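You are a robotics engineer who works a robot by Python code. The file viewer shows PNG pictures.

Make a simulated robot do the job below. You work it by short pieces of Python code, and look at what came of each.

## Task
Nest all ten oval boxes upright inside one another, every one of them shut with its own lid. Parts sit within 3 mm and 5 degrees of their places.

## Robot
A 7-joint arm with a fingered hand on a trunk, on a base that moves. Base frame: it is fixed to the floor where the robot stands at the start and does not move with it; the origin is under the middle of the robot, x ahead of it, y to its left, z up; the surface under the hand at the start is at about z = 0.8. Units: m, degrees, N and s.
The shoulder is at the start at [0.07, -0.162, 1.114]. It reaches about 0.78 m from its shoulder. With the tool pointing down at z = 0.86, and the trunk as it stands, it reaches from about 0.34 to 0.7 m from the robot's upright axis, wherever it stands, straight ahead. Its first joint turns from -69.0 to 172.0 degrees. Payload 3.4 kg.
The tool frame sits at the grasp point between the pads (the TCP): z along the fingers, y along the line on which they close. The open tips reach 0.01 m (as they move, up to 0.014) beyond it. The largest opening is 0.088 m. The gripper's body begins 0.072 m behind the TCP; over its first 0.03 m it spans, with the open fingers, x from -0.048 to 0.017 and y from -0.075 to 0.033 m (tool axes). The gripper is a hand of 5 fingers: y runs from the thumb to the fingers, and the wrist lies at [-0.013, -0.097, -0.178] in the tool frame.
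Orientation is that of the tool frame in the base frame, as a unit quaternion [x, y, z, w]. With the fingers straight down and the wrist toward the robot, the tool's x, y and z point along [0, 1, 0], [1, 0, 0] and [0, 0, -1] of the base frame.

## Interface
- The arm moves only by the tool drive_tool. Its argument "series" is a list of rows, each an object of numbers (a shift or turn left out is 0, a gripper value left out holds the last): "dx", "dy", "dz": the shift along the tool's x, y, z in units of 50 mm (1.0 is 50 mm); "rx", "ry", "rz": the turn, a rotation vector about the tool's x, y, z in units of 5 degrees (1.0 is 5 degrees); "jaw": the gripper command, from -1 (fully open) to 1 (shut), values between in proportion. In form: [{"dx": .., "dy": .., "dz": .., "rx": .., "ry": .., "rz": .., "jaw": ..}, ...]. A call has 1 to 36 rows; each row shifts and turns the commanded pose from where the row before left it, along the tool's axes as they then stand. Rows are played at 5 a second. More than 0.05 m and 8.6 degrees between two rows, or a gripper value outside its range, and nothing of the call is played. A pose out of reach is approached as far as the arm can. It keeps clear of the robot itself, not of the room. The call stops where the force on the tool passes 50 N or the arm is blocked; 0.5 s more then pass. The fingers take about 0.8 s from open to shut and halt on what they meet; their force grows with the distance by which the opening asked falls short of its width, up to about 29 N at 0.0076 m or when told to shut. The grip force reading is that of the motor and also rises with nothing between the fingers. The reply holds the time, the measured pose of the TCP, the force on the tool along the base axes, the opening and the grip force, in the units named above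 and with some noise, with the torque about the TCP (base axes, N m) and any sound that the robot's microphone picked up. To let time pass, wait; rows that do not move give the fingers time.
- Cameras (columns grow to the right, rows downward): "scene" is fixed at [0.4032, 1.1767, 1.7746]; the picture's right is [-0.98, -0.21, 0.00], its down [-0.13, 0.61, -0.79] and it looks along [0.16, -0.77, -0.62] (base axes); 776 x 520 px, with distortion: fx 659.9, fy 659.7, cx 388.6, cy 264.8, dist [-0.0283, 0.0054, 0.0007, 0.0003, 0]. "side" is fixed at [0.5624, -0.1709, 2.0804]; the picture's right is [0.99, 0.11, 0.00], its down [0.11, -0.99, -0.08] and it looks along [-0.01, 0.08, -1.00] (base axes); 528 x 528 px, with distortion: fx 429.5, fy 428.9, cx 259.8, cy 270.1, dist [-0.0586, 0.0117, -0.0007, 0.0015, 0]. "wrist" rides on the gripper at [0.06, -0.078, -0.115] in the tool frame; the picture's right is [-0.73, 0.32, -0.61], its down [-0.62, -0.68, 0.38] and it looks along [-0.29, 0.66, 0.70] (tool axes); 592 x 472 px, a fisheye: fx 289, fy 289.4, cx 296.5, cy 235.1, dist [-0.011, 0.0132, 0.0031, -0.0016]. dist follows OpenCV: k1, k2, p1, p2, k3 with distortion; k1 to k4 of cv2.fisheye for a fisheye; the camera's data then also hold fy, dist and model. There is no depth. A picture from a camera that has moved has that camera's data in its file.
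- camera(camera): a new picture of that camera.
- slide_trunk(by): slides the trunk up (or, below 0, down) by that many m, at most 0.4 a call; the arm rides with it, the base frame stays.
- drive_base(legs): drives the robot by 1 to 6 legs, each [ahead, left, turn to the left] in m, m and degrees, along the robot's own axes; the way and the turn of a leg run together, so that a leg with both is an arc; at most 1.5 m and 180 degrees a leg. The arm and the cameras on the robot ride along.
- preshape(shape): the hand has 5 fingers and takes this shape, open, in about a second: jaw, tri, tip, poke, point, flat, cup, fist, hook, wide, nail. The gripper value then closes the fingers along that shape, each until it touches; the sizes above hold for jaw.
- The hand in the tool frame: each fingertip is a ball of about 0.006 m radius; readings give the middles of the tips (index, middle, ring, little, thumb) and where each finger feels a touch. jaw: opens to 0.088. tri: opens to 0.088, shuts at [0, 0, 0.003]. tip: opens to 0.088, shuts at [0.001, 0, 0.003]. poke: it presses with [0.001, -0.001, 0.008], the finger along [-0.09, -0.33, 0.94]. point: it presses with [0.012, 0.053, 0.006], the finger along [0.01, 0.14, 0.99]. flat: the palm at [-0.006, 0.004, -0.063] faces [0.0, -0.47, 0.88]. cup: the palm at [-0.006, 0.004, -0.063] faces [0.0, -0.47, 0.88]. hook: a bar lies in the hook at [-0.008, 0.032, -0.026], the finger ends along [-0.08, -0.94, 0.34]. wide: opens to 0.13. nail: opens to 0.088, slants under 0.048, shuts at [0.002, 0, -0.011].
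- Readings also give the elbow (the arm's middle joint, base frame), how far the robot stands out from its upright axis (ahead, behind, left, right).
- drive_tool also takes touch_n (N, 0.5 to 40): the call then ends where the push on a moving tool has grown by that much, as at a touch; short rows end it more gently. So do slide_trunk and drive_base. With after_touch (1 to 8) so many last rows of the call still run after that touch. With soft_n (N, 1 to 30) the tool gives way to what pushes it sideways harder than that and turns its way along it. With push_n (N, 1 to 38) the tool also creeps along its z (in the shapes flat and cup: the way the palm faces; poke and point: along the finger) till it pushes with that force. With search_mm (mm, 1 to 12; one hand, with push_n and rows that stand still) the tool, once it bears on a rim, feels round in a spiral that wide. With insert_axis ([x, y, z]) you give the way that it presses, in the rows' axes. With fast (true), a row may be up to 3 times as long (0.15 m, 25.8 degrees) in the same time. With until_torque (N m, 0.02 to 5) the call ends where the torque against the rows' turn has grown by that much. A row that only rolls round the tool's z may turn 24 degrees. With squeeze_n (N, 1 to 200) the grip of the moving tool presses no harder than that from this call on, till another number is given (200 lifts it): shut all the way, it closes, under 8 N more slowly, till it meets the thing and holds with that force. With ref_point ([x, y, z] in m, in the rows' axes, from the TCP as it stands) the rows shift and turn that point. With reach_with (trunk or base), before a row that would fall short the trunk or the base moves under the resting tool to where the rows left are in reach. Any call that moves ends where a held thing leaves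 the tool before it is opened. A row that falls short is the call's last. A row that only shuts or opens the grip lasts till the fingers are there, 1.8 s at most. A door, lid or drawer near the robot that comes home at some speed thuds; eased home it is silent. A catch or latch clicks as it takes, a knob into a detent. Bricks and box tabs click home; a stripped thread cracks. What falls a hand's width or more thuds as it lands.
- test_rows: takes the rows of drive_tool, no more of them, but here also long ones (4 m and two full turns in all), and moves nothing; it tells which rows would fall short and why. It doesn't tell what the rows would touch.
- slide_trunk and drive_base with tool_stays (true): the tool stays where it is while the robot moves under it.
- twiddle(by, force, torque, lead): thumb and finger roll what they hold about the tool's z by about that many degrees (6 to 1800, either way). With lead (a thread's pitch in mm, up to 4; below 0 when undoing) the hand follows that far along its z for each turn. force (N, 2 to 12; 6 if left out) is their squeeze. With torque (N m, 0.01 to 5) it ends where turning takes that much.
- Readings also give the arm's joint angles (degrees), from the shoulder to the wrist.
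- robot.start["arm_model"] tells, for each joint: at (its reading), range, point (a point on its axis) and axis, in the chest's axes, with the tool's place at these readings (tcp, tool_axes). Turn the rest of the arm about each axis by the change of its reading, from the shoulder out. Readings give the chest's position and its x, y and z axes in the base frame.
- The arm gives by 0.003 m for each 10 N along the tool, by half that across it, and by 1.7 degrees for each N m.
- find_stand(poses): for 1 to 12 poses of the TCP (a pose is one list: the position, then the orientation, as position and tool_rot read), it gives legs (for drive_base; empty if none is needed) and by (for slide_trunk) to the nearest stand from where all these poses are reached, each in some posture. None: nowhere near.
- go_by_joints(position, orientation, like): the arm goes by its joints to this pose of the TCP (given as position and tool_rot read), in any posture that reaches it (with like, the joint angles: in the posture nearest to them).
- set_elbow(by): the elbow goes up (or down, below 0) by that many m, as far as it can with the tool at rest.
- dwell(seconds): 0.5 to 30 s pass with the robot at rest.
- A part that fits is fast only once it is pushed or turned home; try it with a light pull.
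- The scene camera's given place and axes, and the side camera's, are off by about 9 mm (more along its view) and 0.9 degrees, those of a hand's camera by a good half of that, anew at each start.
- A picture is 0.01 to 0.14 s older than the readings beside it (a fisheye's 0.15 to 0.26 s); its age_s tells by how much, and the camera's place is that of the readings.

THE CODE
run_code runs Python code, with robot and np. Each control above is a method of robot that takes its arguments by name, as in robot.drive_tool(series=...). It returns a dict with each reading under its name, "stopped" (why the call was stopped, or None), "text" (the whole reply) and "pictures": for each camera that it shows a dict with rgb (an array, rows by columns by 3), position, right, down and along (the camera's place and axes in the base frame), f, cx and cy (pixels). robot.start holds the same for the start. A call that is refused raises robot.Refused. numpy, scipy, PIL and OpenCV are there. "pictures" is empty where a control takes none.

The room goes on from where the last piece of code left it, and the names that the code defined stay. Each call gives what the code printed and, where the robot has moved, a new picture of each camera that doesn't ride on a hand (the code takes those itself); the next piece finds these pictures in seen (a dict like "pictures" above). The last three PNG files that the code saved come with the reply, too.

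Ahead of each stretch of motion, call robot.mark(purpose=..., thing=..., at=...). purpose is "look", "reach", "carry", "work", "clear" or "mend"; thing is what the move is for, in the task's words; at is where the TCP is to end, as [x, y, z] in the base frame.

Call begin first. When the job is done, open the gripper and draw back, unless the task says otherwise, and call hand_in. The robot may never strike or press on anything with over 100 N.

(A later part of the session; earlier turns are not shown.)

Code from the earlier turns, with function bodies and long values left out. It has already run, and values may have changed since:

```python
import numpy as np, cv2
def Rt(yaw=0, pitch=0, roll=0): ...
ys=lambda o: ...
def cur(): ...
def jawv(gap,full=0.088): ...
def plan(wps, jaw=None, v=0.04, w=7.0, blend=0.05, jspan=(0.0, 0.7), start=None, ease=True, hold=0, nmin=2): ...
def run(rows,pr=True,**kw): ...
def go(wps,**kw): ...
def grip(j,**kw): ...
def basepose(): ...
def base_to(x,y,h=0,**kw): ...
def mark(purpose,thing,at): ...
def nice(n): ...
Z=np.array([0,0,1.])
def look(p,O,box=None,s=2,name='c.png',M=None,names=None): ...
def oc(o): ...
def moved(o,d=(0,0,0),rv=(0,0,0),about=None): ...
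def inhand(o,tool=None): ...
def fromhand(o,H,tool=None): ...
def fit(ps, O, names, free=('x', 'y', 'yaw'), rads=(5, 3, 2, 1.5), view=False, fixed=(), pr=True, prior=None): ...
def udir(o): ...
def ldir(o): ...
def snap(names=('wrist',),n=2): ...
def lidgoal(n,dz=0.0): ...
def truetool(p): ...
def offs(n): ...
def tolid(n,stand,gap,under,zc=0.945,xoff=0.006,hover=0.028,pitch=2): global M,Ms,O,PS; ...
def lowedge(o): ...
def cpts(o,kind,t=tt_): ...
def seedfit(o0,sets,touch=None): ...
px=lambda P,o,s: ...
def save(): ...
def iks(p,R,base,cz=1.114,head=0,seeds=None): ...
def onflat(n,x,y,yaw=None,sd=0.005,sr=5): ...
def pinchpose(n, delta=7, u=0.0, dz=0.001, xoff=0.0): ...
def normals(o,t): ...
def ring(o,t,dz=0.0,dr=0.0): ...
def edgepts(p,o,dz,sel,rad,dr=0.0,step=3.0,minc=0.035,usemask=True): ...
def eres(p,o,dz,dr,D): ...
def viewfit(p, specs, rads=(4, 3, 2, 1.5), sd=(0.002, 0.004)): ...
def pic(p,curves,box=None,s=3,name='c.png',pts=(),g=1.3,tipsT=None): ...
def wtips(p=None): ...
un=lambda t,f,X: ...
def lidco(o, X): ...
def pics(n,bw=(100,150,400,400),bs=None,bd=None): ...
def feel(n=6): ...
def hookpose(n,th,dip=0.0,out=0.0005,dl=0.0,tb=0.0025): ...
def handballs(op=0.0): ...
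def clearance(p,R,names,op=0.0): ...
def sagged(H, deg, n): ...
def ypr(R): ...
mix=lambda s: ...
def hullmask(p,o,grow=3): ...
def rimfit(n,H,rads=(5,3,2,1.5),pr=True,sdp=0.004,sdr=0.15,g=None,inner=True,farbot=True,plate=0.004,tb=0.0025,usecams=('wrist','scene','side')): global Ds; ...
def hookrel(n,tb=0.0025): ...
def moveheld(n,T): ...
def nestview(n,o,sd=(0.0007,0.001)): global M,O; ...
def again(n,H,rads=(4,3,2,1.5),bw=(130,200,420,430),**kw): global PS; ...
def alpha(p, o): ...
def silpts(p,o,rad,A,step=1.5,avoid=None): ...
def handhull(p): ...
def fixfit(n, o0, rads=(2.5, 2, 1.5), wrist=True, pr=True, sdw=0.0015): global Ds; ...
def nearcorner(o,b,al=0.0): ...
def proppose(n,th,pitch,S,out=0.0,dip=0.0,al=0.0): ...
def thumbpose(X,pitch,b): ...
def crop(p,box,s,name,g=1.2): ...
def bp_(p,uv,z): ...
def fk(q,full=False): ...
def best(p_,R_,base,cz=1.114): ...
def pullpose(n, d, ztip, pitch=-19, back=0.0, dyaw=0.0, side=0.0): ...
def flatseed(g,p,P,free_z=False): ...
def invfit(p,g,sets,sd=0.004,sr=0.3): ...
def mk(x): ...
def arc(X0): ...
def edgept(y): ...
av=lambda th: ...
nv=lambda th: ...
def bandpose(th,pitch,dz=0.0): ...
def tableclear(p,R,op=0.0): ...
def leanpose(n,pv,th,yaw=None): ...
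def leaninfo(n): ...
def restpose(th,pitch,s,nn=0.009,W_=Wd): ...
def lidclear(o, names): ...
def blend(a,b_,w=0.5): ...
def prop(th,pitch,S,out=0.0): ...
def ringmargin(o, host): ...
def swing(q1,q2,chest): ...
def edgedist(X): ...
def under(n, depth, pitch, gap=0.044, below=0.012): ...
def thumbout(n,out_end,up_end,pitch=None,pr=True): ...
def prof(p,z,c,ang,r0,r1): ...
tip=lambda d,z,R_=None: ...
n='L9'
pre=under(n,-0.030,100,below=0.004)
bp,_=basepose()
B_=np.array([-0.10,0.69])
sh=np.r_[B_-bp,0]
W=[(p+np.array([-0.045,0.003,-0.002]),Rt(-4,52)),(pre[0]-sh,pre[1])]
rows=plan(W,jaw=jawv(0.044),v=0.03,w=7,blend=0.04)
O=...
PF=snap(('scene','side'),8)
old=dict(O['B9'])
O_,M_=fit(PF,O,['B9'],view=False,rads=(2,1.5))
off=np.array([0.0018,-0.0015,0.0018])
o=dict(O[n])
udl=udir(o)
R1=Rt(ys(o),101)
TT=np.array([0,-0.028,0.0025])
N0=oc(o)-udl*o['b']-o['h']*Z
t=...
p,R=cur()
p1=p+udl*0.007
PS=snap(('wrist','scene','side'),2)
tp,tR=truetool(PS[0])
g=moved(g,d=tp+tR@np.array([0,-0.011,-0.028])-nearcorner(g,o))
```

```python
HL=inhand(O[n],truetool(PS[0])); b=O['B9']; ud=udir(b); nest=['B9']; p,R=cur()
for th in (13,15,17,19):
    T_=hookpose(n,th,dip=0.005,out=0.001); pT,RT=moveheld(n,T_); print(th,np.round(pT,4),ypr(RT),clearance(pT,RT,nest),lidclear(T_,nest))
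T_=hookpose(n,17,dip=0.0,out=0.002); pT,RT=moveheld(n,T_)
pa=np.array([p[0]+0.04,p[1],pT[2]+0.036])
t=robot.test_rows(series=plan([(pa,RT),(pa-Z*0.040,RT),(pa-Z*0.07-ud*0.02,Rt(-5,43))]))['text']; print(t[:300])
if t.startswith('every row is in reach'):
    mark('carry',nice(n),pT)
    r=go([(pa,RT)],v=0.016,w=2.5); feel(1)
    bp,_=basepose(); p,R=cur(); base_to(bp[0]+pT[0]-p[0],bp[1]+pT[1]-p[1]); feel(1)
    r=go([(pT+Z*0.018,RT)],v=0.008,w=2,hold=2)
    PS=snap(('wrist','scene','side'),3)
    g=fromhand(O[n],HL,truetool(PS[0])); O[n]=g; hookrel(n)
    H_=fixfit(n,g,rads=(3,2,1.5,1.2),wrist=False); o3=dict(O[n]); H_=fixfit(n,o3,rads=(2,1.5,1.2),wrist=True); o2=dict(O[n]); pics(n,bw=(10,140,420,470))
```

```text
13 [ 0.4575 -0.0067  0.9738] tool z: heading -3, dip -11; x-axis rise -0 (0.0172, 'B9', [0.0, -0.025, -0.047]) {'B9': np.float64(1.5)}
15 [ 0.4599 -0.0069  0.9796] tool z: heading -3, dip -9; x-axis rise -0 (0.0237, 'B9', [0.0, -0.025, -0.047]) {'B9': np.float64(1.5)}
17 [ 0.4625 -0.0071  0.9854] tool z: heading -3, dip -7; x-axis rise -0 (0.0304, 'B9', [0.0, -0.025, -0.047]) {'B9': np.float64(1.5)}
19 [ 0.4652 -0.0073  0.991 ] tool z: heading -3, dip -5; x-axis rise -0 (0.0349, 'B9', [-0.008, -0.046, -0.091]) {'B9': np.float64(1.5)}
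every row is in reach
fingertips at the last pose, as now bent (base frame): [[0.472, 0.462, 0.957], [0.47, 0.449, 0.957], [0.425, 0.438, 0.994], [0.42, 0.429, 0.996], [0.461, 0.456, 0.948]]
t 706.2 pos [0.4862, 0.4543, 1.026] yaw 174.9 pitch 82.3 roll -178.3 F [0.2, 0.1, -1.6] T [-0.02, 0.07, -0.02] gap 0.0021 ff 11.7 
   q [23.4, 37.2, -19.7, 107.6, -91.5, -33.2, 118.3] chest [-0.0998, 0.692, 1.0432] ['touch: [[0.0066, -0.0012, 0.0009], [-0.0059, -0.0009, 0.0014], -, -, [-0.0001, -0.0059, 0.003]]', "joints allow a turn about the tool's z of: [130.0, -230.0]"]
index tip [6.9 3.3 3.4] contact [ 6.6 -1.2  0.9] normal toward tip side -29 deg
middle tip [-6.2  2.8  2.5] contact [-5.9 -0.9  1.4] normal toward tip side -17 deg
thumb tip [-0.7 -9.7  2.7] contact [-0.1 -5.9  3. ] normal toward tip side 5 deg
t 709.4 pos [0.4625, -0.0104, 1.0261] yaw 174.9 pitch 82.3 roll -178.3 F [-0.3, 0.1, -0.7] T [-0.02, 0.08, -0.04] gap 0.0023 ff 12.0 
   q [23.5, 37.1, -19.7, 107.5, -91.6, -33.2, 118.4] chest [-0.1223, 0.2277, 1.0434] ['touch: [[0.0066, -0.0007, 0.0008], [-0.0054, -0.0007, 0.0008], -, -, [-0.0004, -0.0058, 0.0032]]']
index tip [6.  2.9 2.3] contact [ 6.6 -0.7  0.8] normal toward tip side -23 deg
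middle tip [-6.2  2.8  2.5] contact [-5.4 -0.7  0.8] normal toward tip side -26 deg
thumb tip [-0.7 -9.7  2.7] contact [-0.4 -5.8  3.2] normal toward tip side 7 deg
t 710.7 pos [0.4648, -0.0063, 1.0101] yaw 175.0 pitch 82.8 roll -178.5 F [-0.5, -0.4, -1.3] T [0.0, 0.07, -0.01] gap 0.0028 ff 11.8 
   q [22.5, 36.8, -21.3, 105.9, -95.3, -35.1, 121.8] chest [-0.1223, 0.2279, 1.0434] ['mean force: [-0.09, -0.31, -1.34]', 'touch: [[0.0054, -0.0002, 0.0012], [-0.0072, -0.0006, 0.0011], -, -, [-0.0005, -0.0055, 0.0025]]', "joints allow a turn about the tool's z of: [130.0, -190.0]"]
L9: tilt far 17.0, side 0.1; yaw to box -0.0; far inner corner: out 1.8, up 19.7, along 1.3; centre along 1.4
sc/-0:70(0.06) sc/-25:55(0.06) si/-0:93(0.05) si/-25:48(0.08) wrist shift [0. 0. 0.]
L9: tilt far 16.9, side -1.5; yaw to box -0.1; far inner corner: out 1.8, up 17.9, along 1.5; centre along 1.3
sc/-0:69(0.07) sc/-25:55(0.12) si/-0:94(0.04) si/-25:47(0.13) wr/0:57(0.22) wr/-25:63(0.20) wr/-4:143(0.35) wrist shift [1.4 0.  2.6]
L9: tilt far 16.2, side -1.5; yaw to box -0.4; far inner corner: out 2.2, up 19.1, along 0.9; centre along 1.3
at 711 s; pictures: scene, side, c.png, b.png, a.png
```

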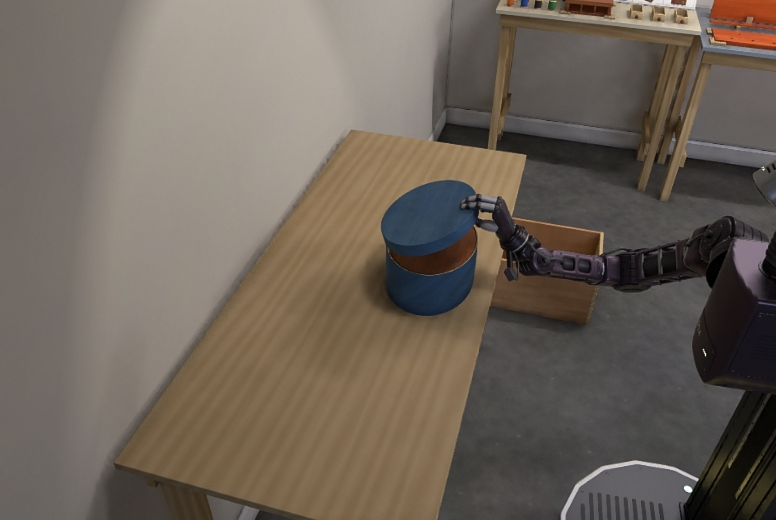

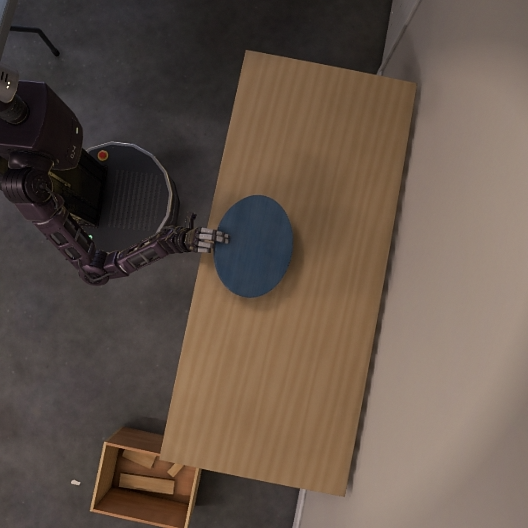

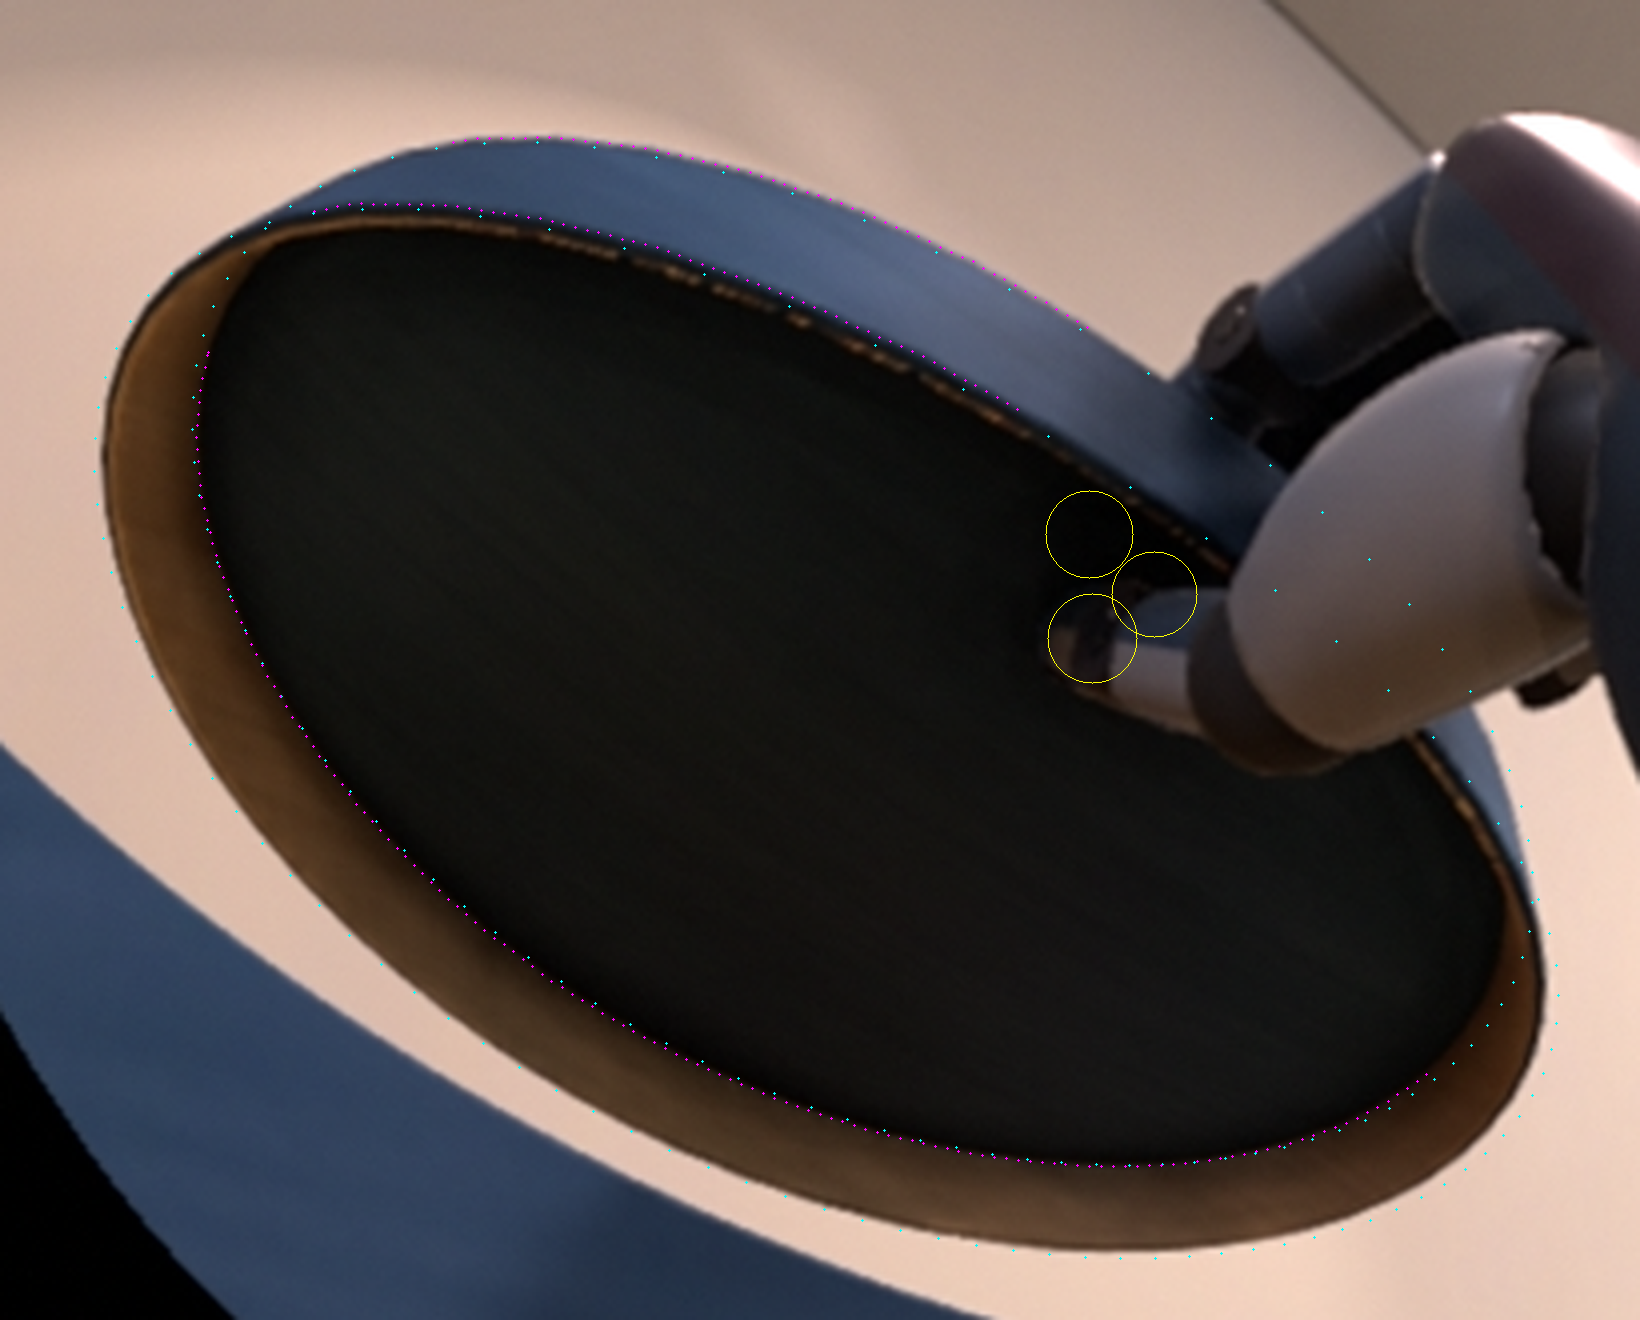

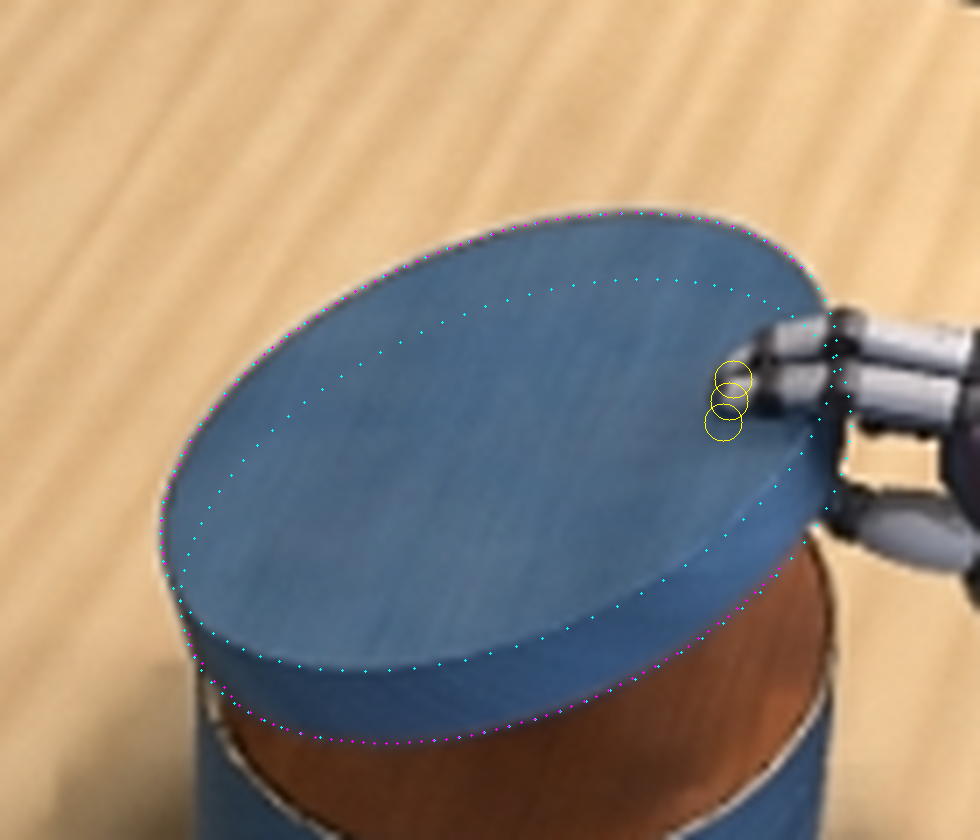

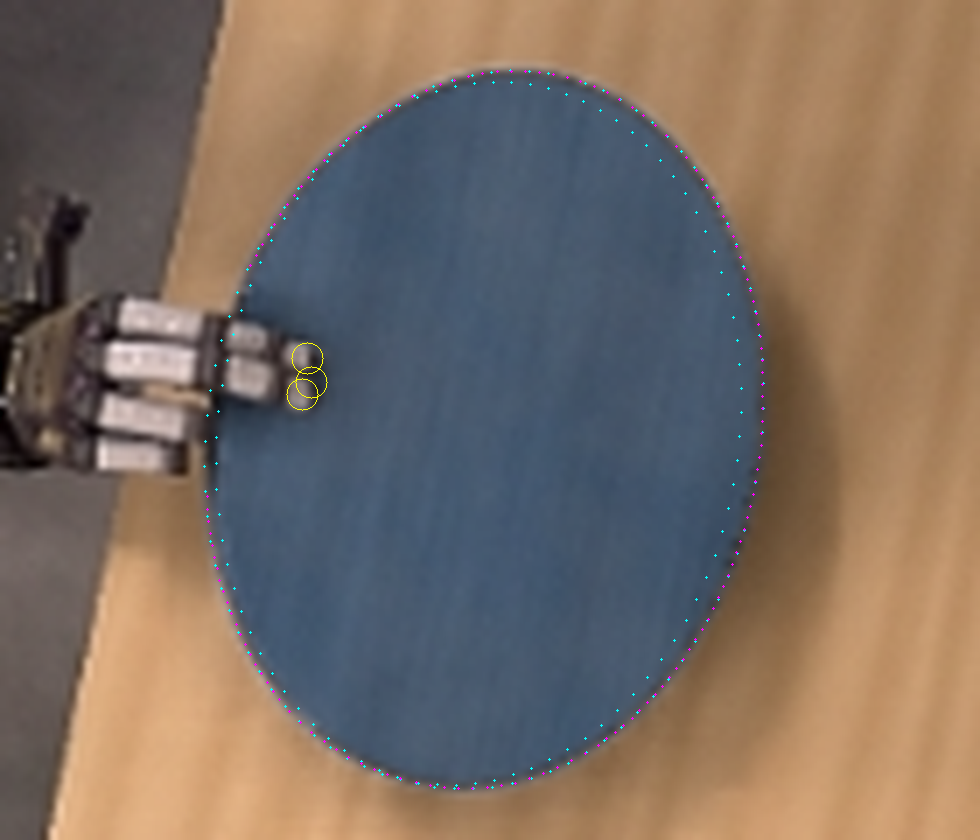

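```python
O[n]=blend(o2,o3,0.5); HL=inhand(O[n],truetool(PS[0]))
T1=hookpose(n,16.5,dip=-0.004,out=0.0035); T2=hookpose(n,16,dip=0.005,out=0.003); T3=hookpose(n,15.5,dip=0.007,out=0.0008)
W=[moveheld(n,T) for T in (T1,T2,T3)]
for T,w_ in zip((T1,T2,T3),W): print(np.round(w_[0],4),ypr(w_[1]),clearance(*w_,nest),lidclear(T,nest))
mark('carry',nice(n),W[-1][0])
r=go(W,v=[0.005,0.003,0.002],w=1.5,blend=0.002,hold=3,touch_n=3); feel(1)
PS=snap(('wrist','scene','side'),3)
g=fromhand(O[n],HL,truetool(PS[0])); O[n]=g; hookrel(n); H_=fixfit(n,g,rads=(2,1.5,1.2),wrist=False); o3=dict(O[n]); H_=fixfit(n,o3,rads=(2,1.5,1.2),wrist=True); o2=dict(O[n]); pics(n,bw=(10,140,420,470)); print(lidclear(O[n],nest))
tp,tR=truetool(PS[0]); off=tp-cur()[0]; S0=tR.T@(nearcorner(g,b)-tp); print('off',off,'S0',S0)
```

```text
[ 0.4662 -0.0071  0.9955] tool z: heading -3, dip -7; x-axis rise -2 (0.0332, 'B9', [-0.01, -0.05, -0.095]) {'B9': np.float64(5.5)}
[ 0.465  -0.007   0.9851] tool z: heading -3, dip -8; x-axis rise -2 (0.0289, 'B9', [0.0, -0.026, -0.053]) {'B9': np.float64(3.5)}
[ 0.4622 -0.0068  0.9816] tool z: heading -3, dip -8; x-axis rise -2 (0.026, 'B9', [0.0, -0.025, -0.047]) {'B9': np.float64(1.3)}
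t 713.5 pos [0.4618, -0.0066, 0.9805] yaw 167.4 pitch 81.7 roll -170.3 F [0.1, 0.6, -2.0] T [0.01, 0.07, -0.01] gap 0.0025 ff 11.9 
   q [21.0, 38.4, -24.9, 102.2, -103.7, -40.1, 130.6] chest [-0.1222, 0.2279, 1.0434] ['mean force: [0.55, 0.22, -1.41]', 'touch: [[0.0065, 0.0001, 0.0009], [-0.0054, -0.0004, 0.0001], -, -, [-0.0002, -0.0069, 0.0035]]', "joints allow a turn about the tool's z of: [140.0, -200.0]"]
index tip [6.  2.9 2.3] contact [6.5 0.1 0.9] normal toward tip side -27 deg
middle tip [-6.7  3.6  2.7] contact [-5.4 -0.4  0.1] normal toward tip side -33 deg
thumb tip [-0.7 -9.7  2.7] contact [-0.2 -6.9  3.5] normal toward tip side 16 deg
L9: tilt far 15.5, side -0.2; yaw to box 0.0; far inner corner: out -0.0, up -7.7, along 0.1; centre along -0.0
sc/-0:71(0.06) sc/-25:44(0.03) si/-0:91(0.06) si/-25:47(0.10) wrist shift [0. 0. 0.]
L9: tilt far 15.8, side 0.4; yaw to box 0.2; far inner corner: out 0.6, up -7.6, along 0.5; centre along 0.3
sc/-0:71(0.06) sc/-25:45(0.05) si/-0:91(0.06) si/-25:47(0.12) wr/0:58(0.15) wr/-25:64(0.17) wr/-4:6(1.53) wrist shift [-1.7 -0.5 -1. ]
L9: tilt far 15.5, side 0.4; yaw to box 0.2; far inner corner: out 0.7, up -7.1, along 0.4; centre along 0.2
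{'B9': np.float64(1.2)}
off [0.00026797 0.00063638 0.00020252] S0 [-0.00156473 -0.01508233 -0.03539032]
at 714 s; pictures: scene, side, c.png, b.png, a.png
```

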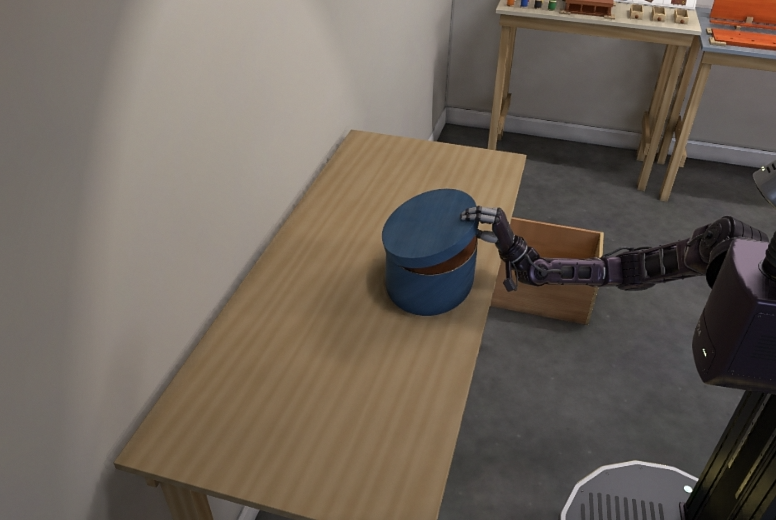

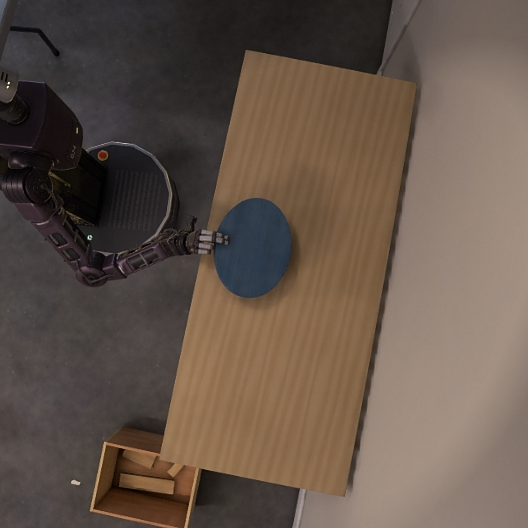

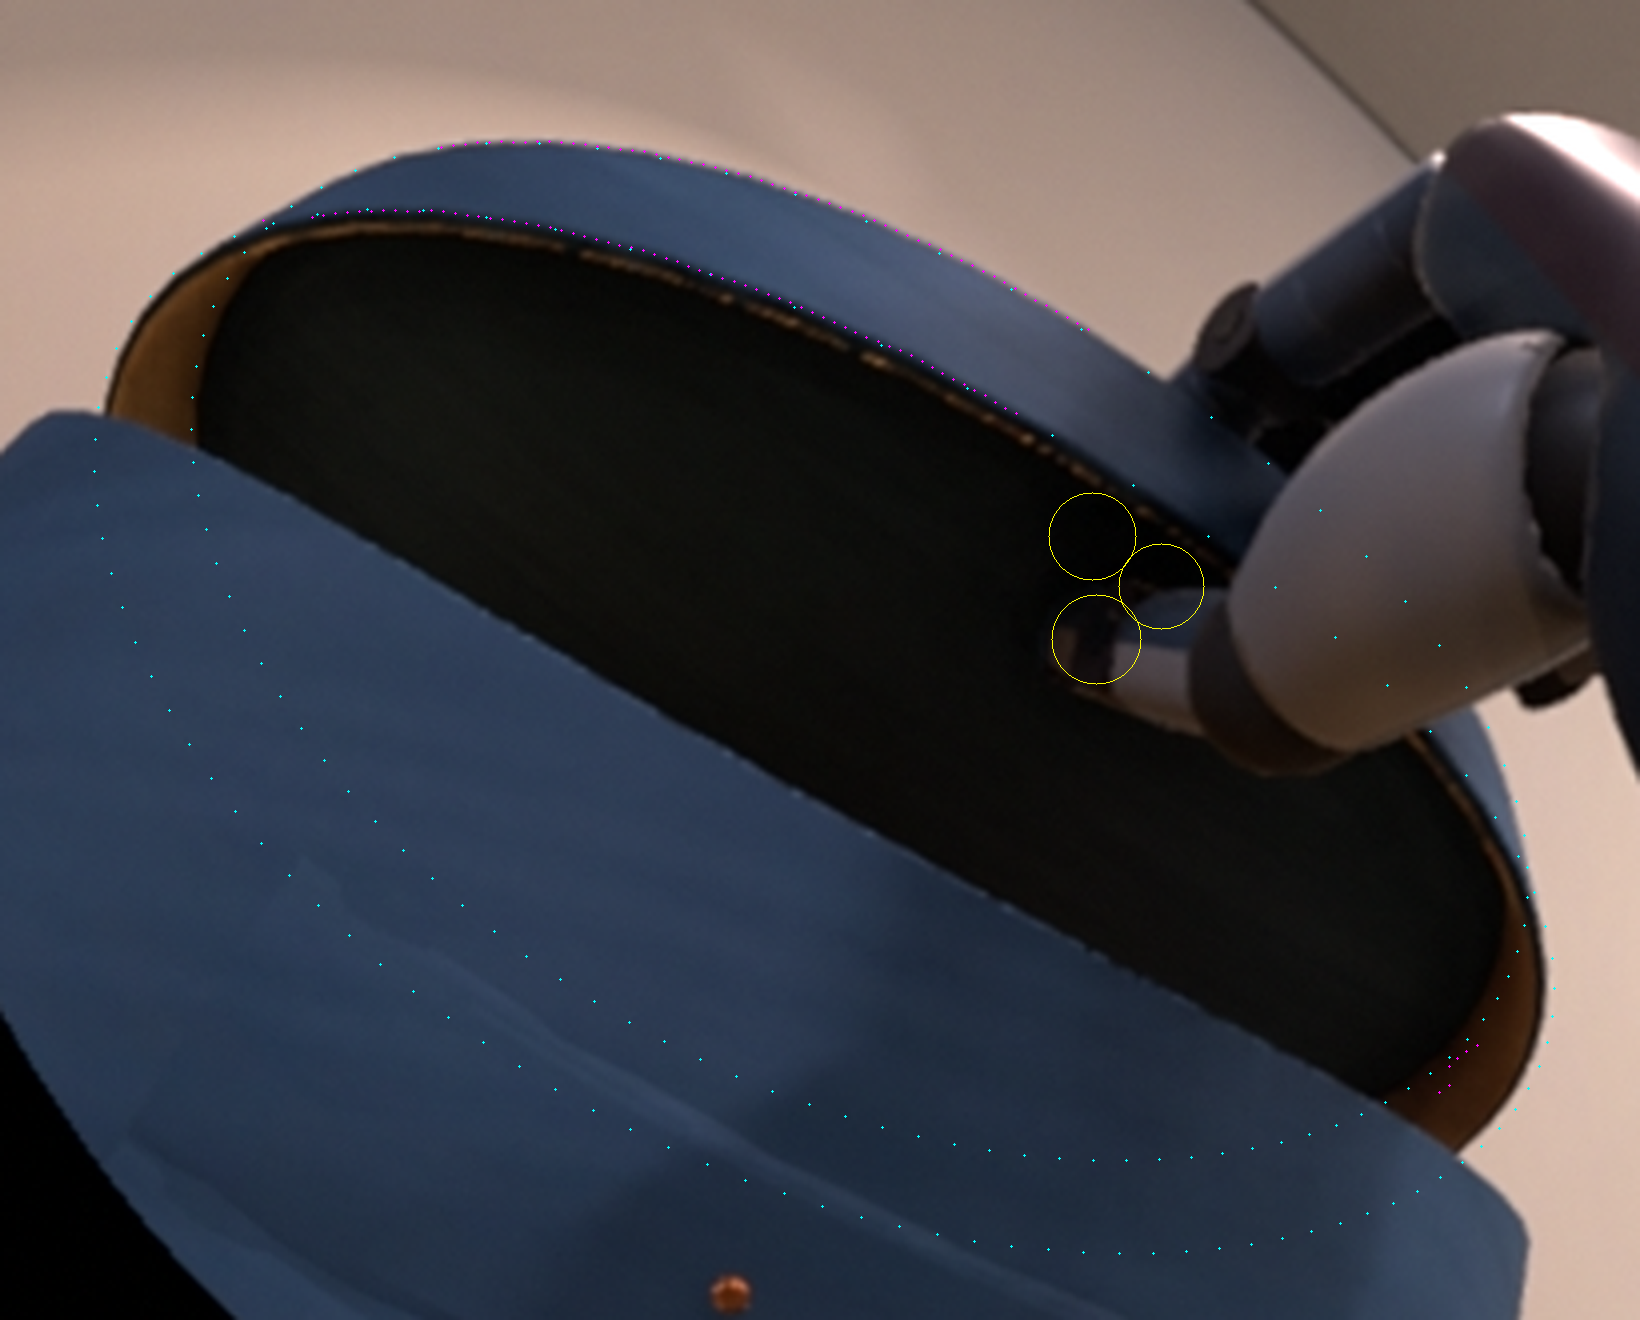

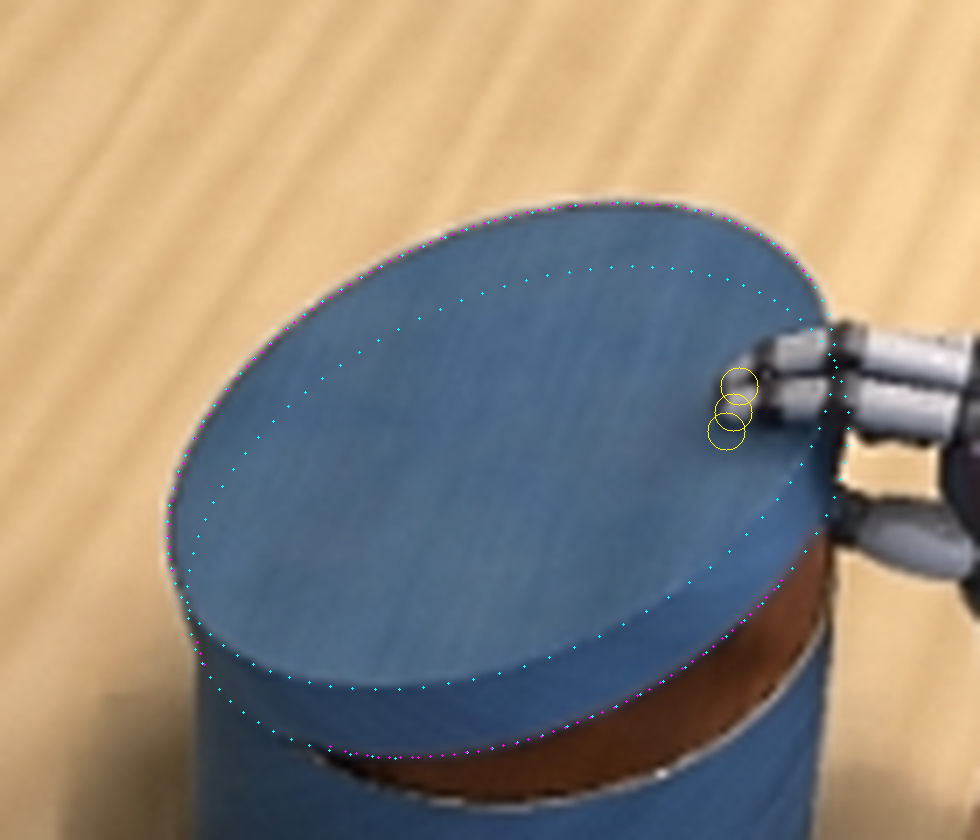

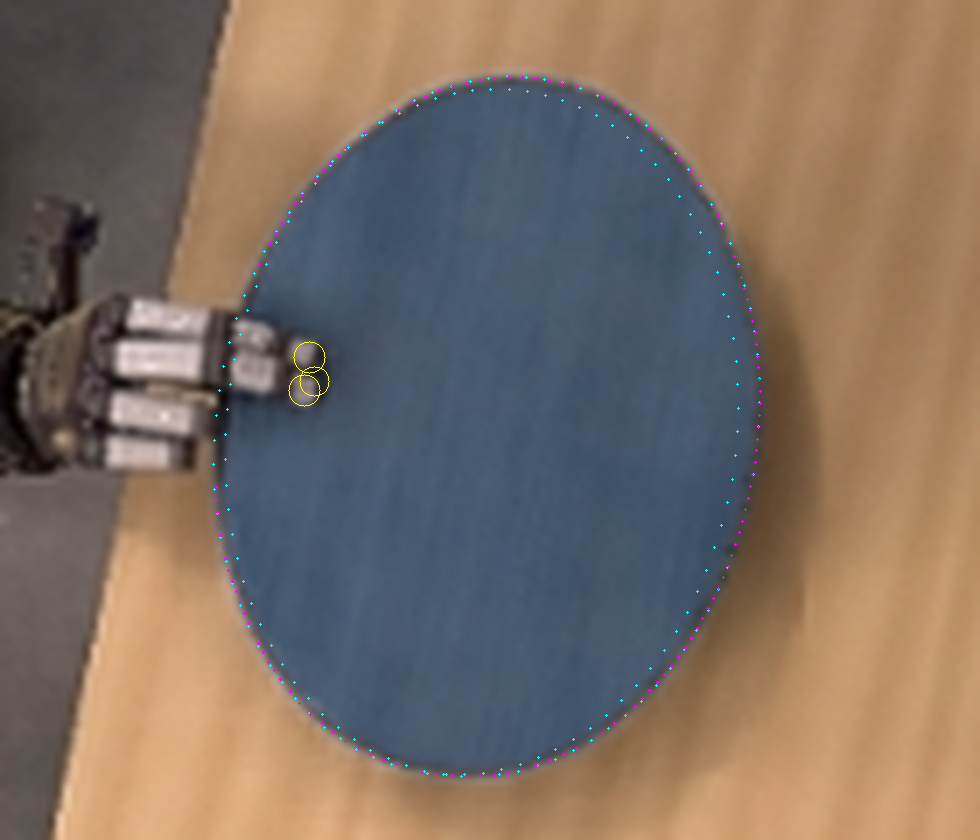

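```python
O[n]=blend(o2,o3,0.5); S0=tR.T@(nearcorner(O[n],b)-tp); al=0.5*(nearcorner(O[n],b)-oc(b))@ldir(b)-S0[0]; print(S0,al,nearcorner(O[n],b)[2]-b['z'])
al=float(np.clip(al,-0.0012,0.0012))
WP=[prop(12.7,76,(0,-0.0245,-0.030),0.002),prop(10.2,60,(0,-0.0255,-0.023),0.002),prop(7.3,46,(0,-0.0240,-0.0135),0.002)]
for w_ in WP: print(np.round(w_[0],4),clearance(w_[0]+off,w_[1],nest,0.019))
t=robot.test_rows(series=plan(WP))['text']; print(t[:100])
if t.startswith('every row is in reach'):
    mark('carry',nice(n),WP[-1][0])
    r=grip(1,squeeze_n=3)
    r=go(WP[:1],jaw=jawv(0.035),jspan=(0,1),nmin=8,v=0.004,w=2.5)
    r=go(WP[1:],v=0.005,w=3,blend=0.006,hold=3)
    PS=snap(('wrist','scene','side'),3)
    H_=fixfit(n,hookpose(n,11,dip=0.014),rads=(3,2.5,2,1.5),wrist=False); o3=dict(O[n])
    H_=fixfit(n,o3,wrist=True)
    pics(n,bw=(50,100,450,440))
```

```text
[-0.00149764 -0.01433307 -0.03447786] 0.0015120053261961964 0.04811978671706452
[ 0.4634 -0.008   0.975 ] (0.0262, 'B9', [0.0, -0.033, -0.026])
[ 0.4593 -0.0078  0.9603] (0.017, 'B9', [-0.0, -0.031, -0.007])
[ 0.4515 -0.0072  0.9473] (0.0043, 'B9', [-0.001, -0.029, 0.003])
every row is in reach
fingertips at the last pose, as now bent (base frame): [[0.454, -0.002, 0.949]
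t 714.2 pos [0.4617, -0.0066, 0.9806] yaw 166.9 pitch 81.7 roll -169.8 F [0.4, -0.2, -1.3] T [0.03, 0.04, 0.0] gap 0.0021 ff 4.4 
   q [21.0, 38.5, -24.9, 102.2, -103.7, -40.1, 130.6] chest [-0.1223, 0.2279, 1.0434] ['mean force: [0.01, -0.09, -0.91]', 'touch: [[0.0071, 0.0006, 0.0006], [-0.0067, -0.0009, 0.0007], -, -, [0.0005, -0.0066, 0.0045]]', "joints allow a turn about the tool's z of: [140.0, -200.0]"]
t 716.9 pos [0.4618, -0.0085, 0.9748] yaw -3.4 pitch 75.9 roll -0.6 F [0.1, 0.1, -1.0] T [0.0, -0.03, 0.01] gap 0.0387 ff 0.0 
   q [22.5, 44.9, -24.1, 117.2, -45.7, -39.0, 82.7] chest [-0.1225, 0.2278, 1.0434] ['touch: [-, -, -, -, [0.0005, -0.0278, -0.0214]]', "joints allow a turn about the tool's z of: [100.0, -70.0]"]
t 720.2 pos [0.4532, -0.0078, 0.9481] yaw -4.3 pitch 46.2 roll 0.0 F [-1.0, 0.2, -0.8] T [-0.04, -0.01, -0.02] gap 0.0371 ff 0.0 
   q [39.2, 55.7, -34.6, 123.9, 3.9, -61.5, 60.5] chest [-0.1224, 0.2277, 1.0434] ['mean force: [0.15, 0.36, -0.65]', 'touch: [-, -, -, -, [-0.0003, -0.0232, -0.0061]]', "joints allow a turn about the tool's z of: [20.0, -50.0]"]
sc/-0:64(0.05) sc/-25:38(0.08) si/-0:94(0.04) si/-25:39(0.07) wrist shift [0. 0. 0.]
L9: tilt far 13.1, side -1.0; yaw to box 1.1; far inner corner: out 6.6, up -24.3, along 1.3; centre along -0.9
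sc/-0:63(0.07) sc/-25:40(0.11) si/-0:94(0.05) si/-25:39(0.08) wr/0:52(0.08) wr/-25:69(0.03) wrist shift [-4.8 -1.6  0.2]
L9: tilt far 12.9, side -1.2; yaw to box 1.2; far inner corner: out 6.7, up -23.7, along 1.4; centre along -0.9
at 720 s; pictures: scene, side, c.png, b.png, a.png
```

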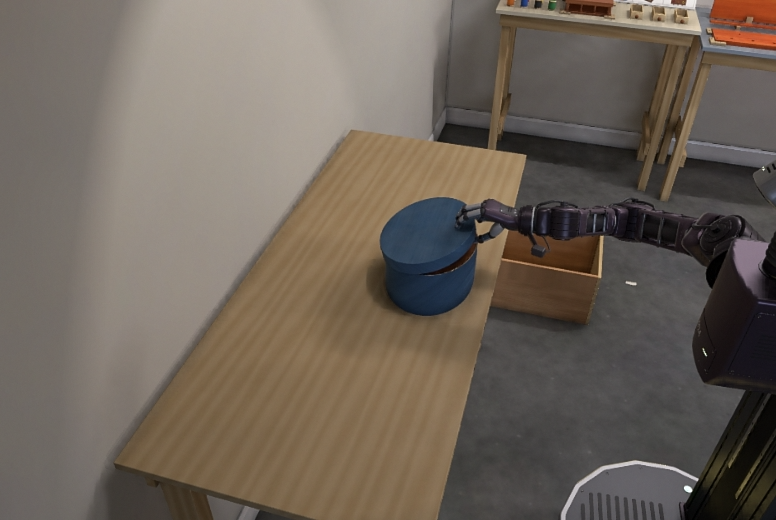

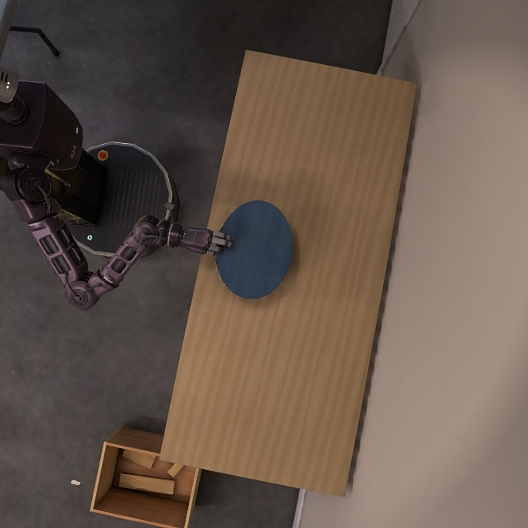

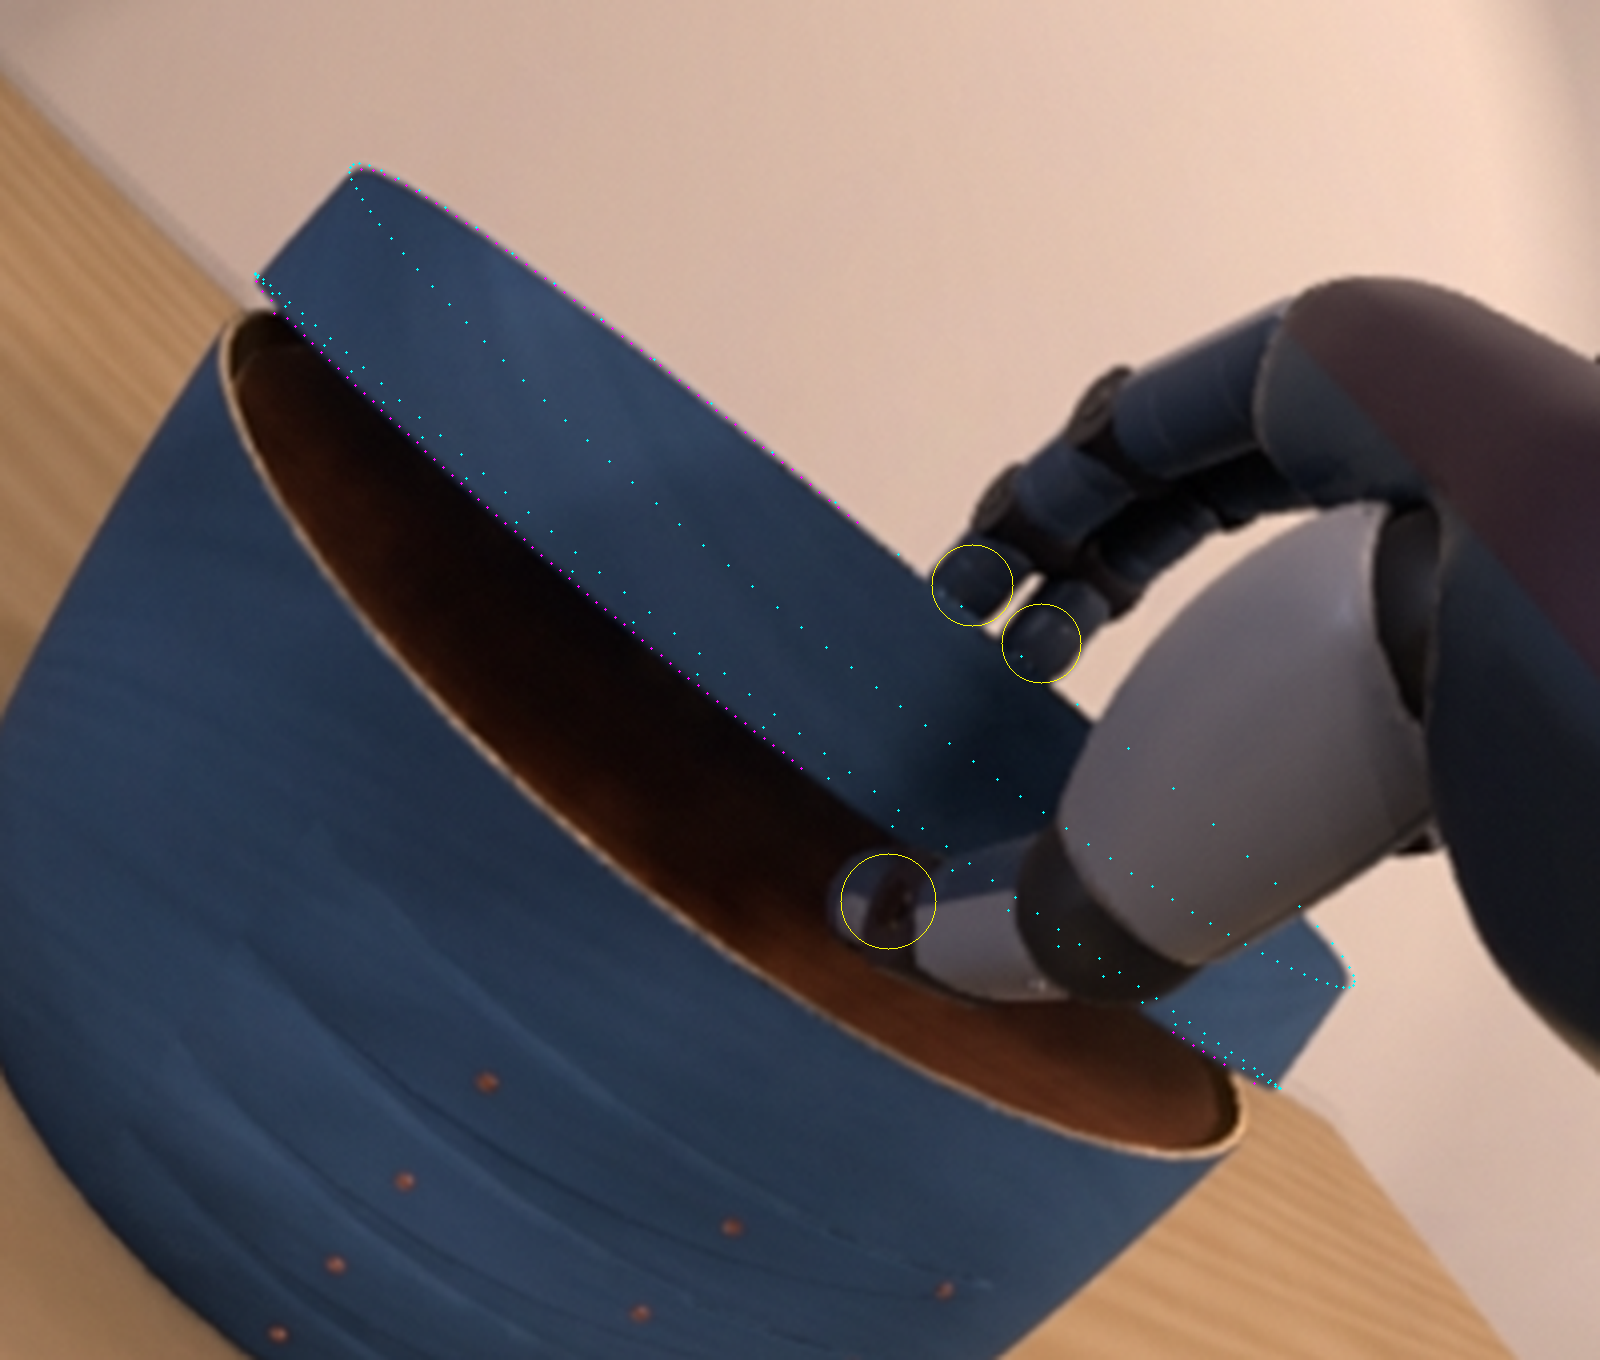

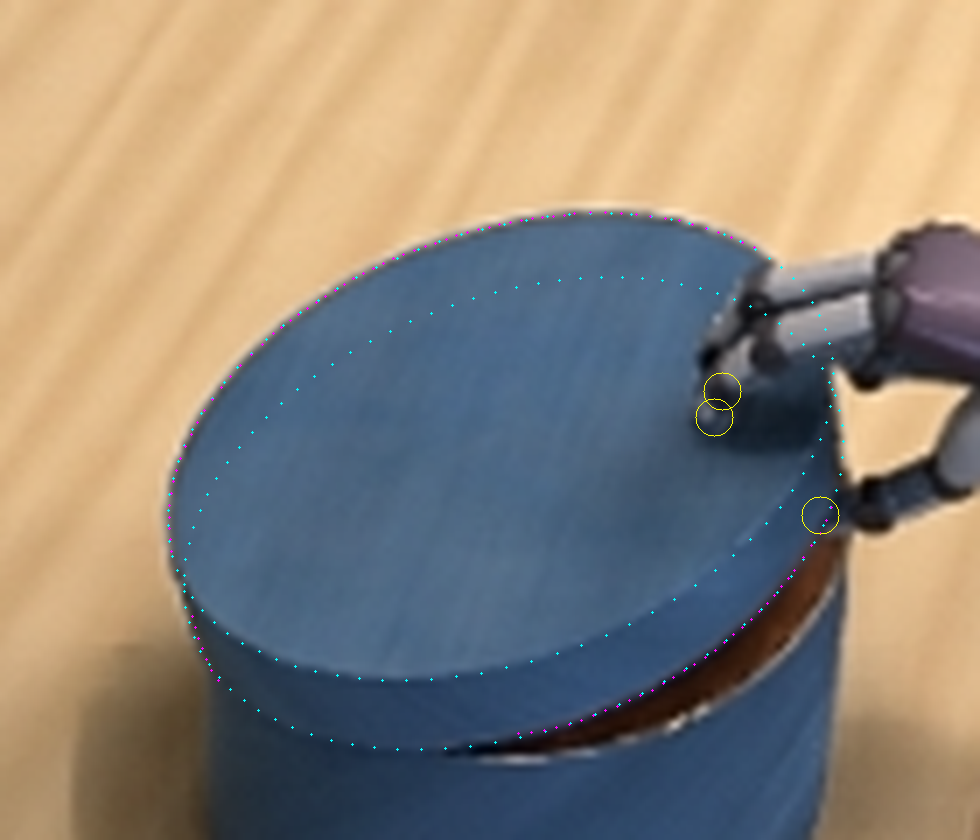

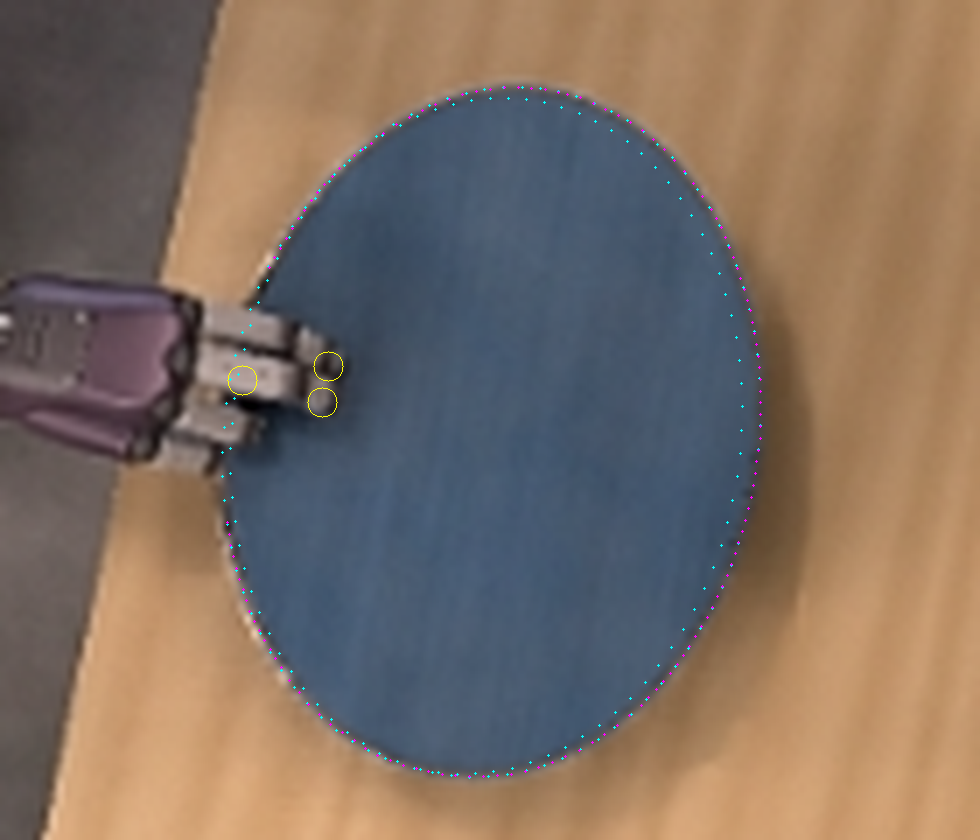

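```python
X=wtips()[4]; u0=X[2]-b['z']; print(u0)
W=thumbout(n,0.018,u0+0.004,44)
mark('clear',nice(n),W[-1][0])
r=go(W,v=0.003,blend=0.003,hold=3)
PS=snap(('wrist','scene','side'),3)
H_=fixfit(n,hookpose(n,11,dip=0.022,out=0.007),rads=(4,3,2.5,2,1.5),wrist=False); o3=dict(O[n])
pics(n,bw=(50,100,450,440))
```

```text
0.013071622785030601
tip out -0.0098 up 0.0131 [(0.006, 'B9'), (0.0099, 'B9'), (0.017, 'B9')]
t 723.1 pos [0.4253, -0.0046, 0.9514] yaw -4.0 pitch 44.2 roll -0.2 F [-0.5, 0.7, -0.2] T [0.0, -0.02, 0.0] gap 0.0341 ff 0.1 
   q [37.9, 58.8, -33.3, 130.2, 7.1, -66.4, 61.0] chest [-0.1226, 0.2278, 1.0434] ['mean force: [0.14, 0.0, -0.09]', "joints allow a turn about the tool's z of: [10.0, -270.0]"]
sc/-0:70(0.04) sc/-25:37(0.14) si/-0:96(0.05) si/-25:43(0.07) wrist shift [0. 0. 0.]
L9: tilt far 11.9, side -0.6; yaw to box 1.5; far inner corner: out 8.0, up -24.9, along 1.8; centre along -0.9
at 723 s; pictures: scene, side, c.png, b.png, a.png
```

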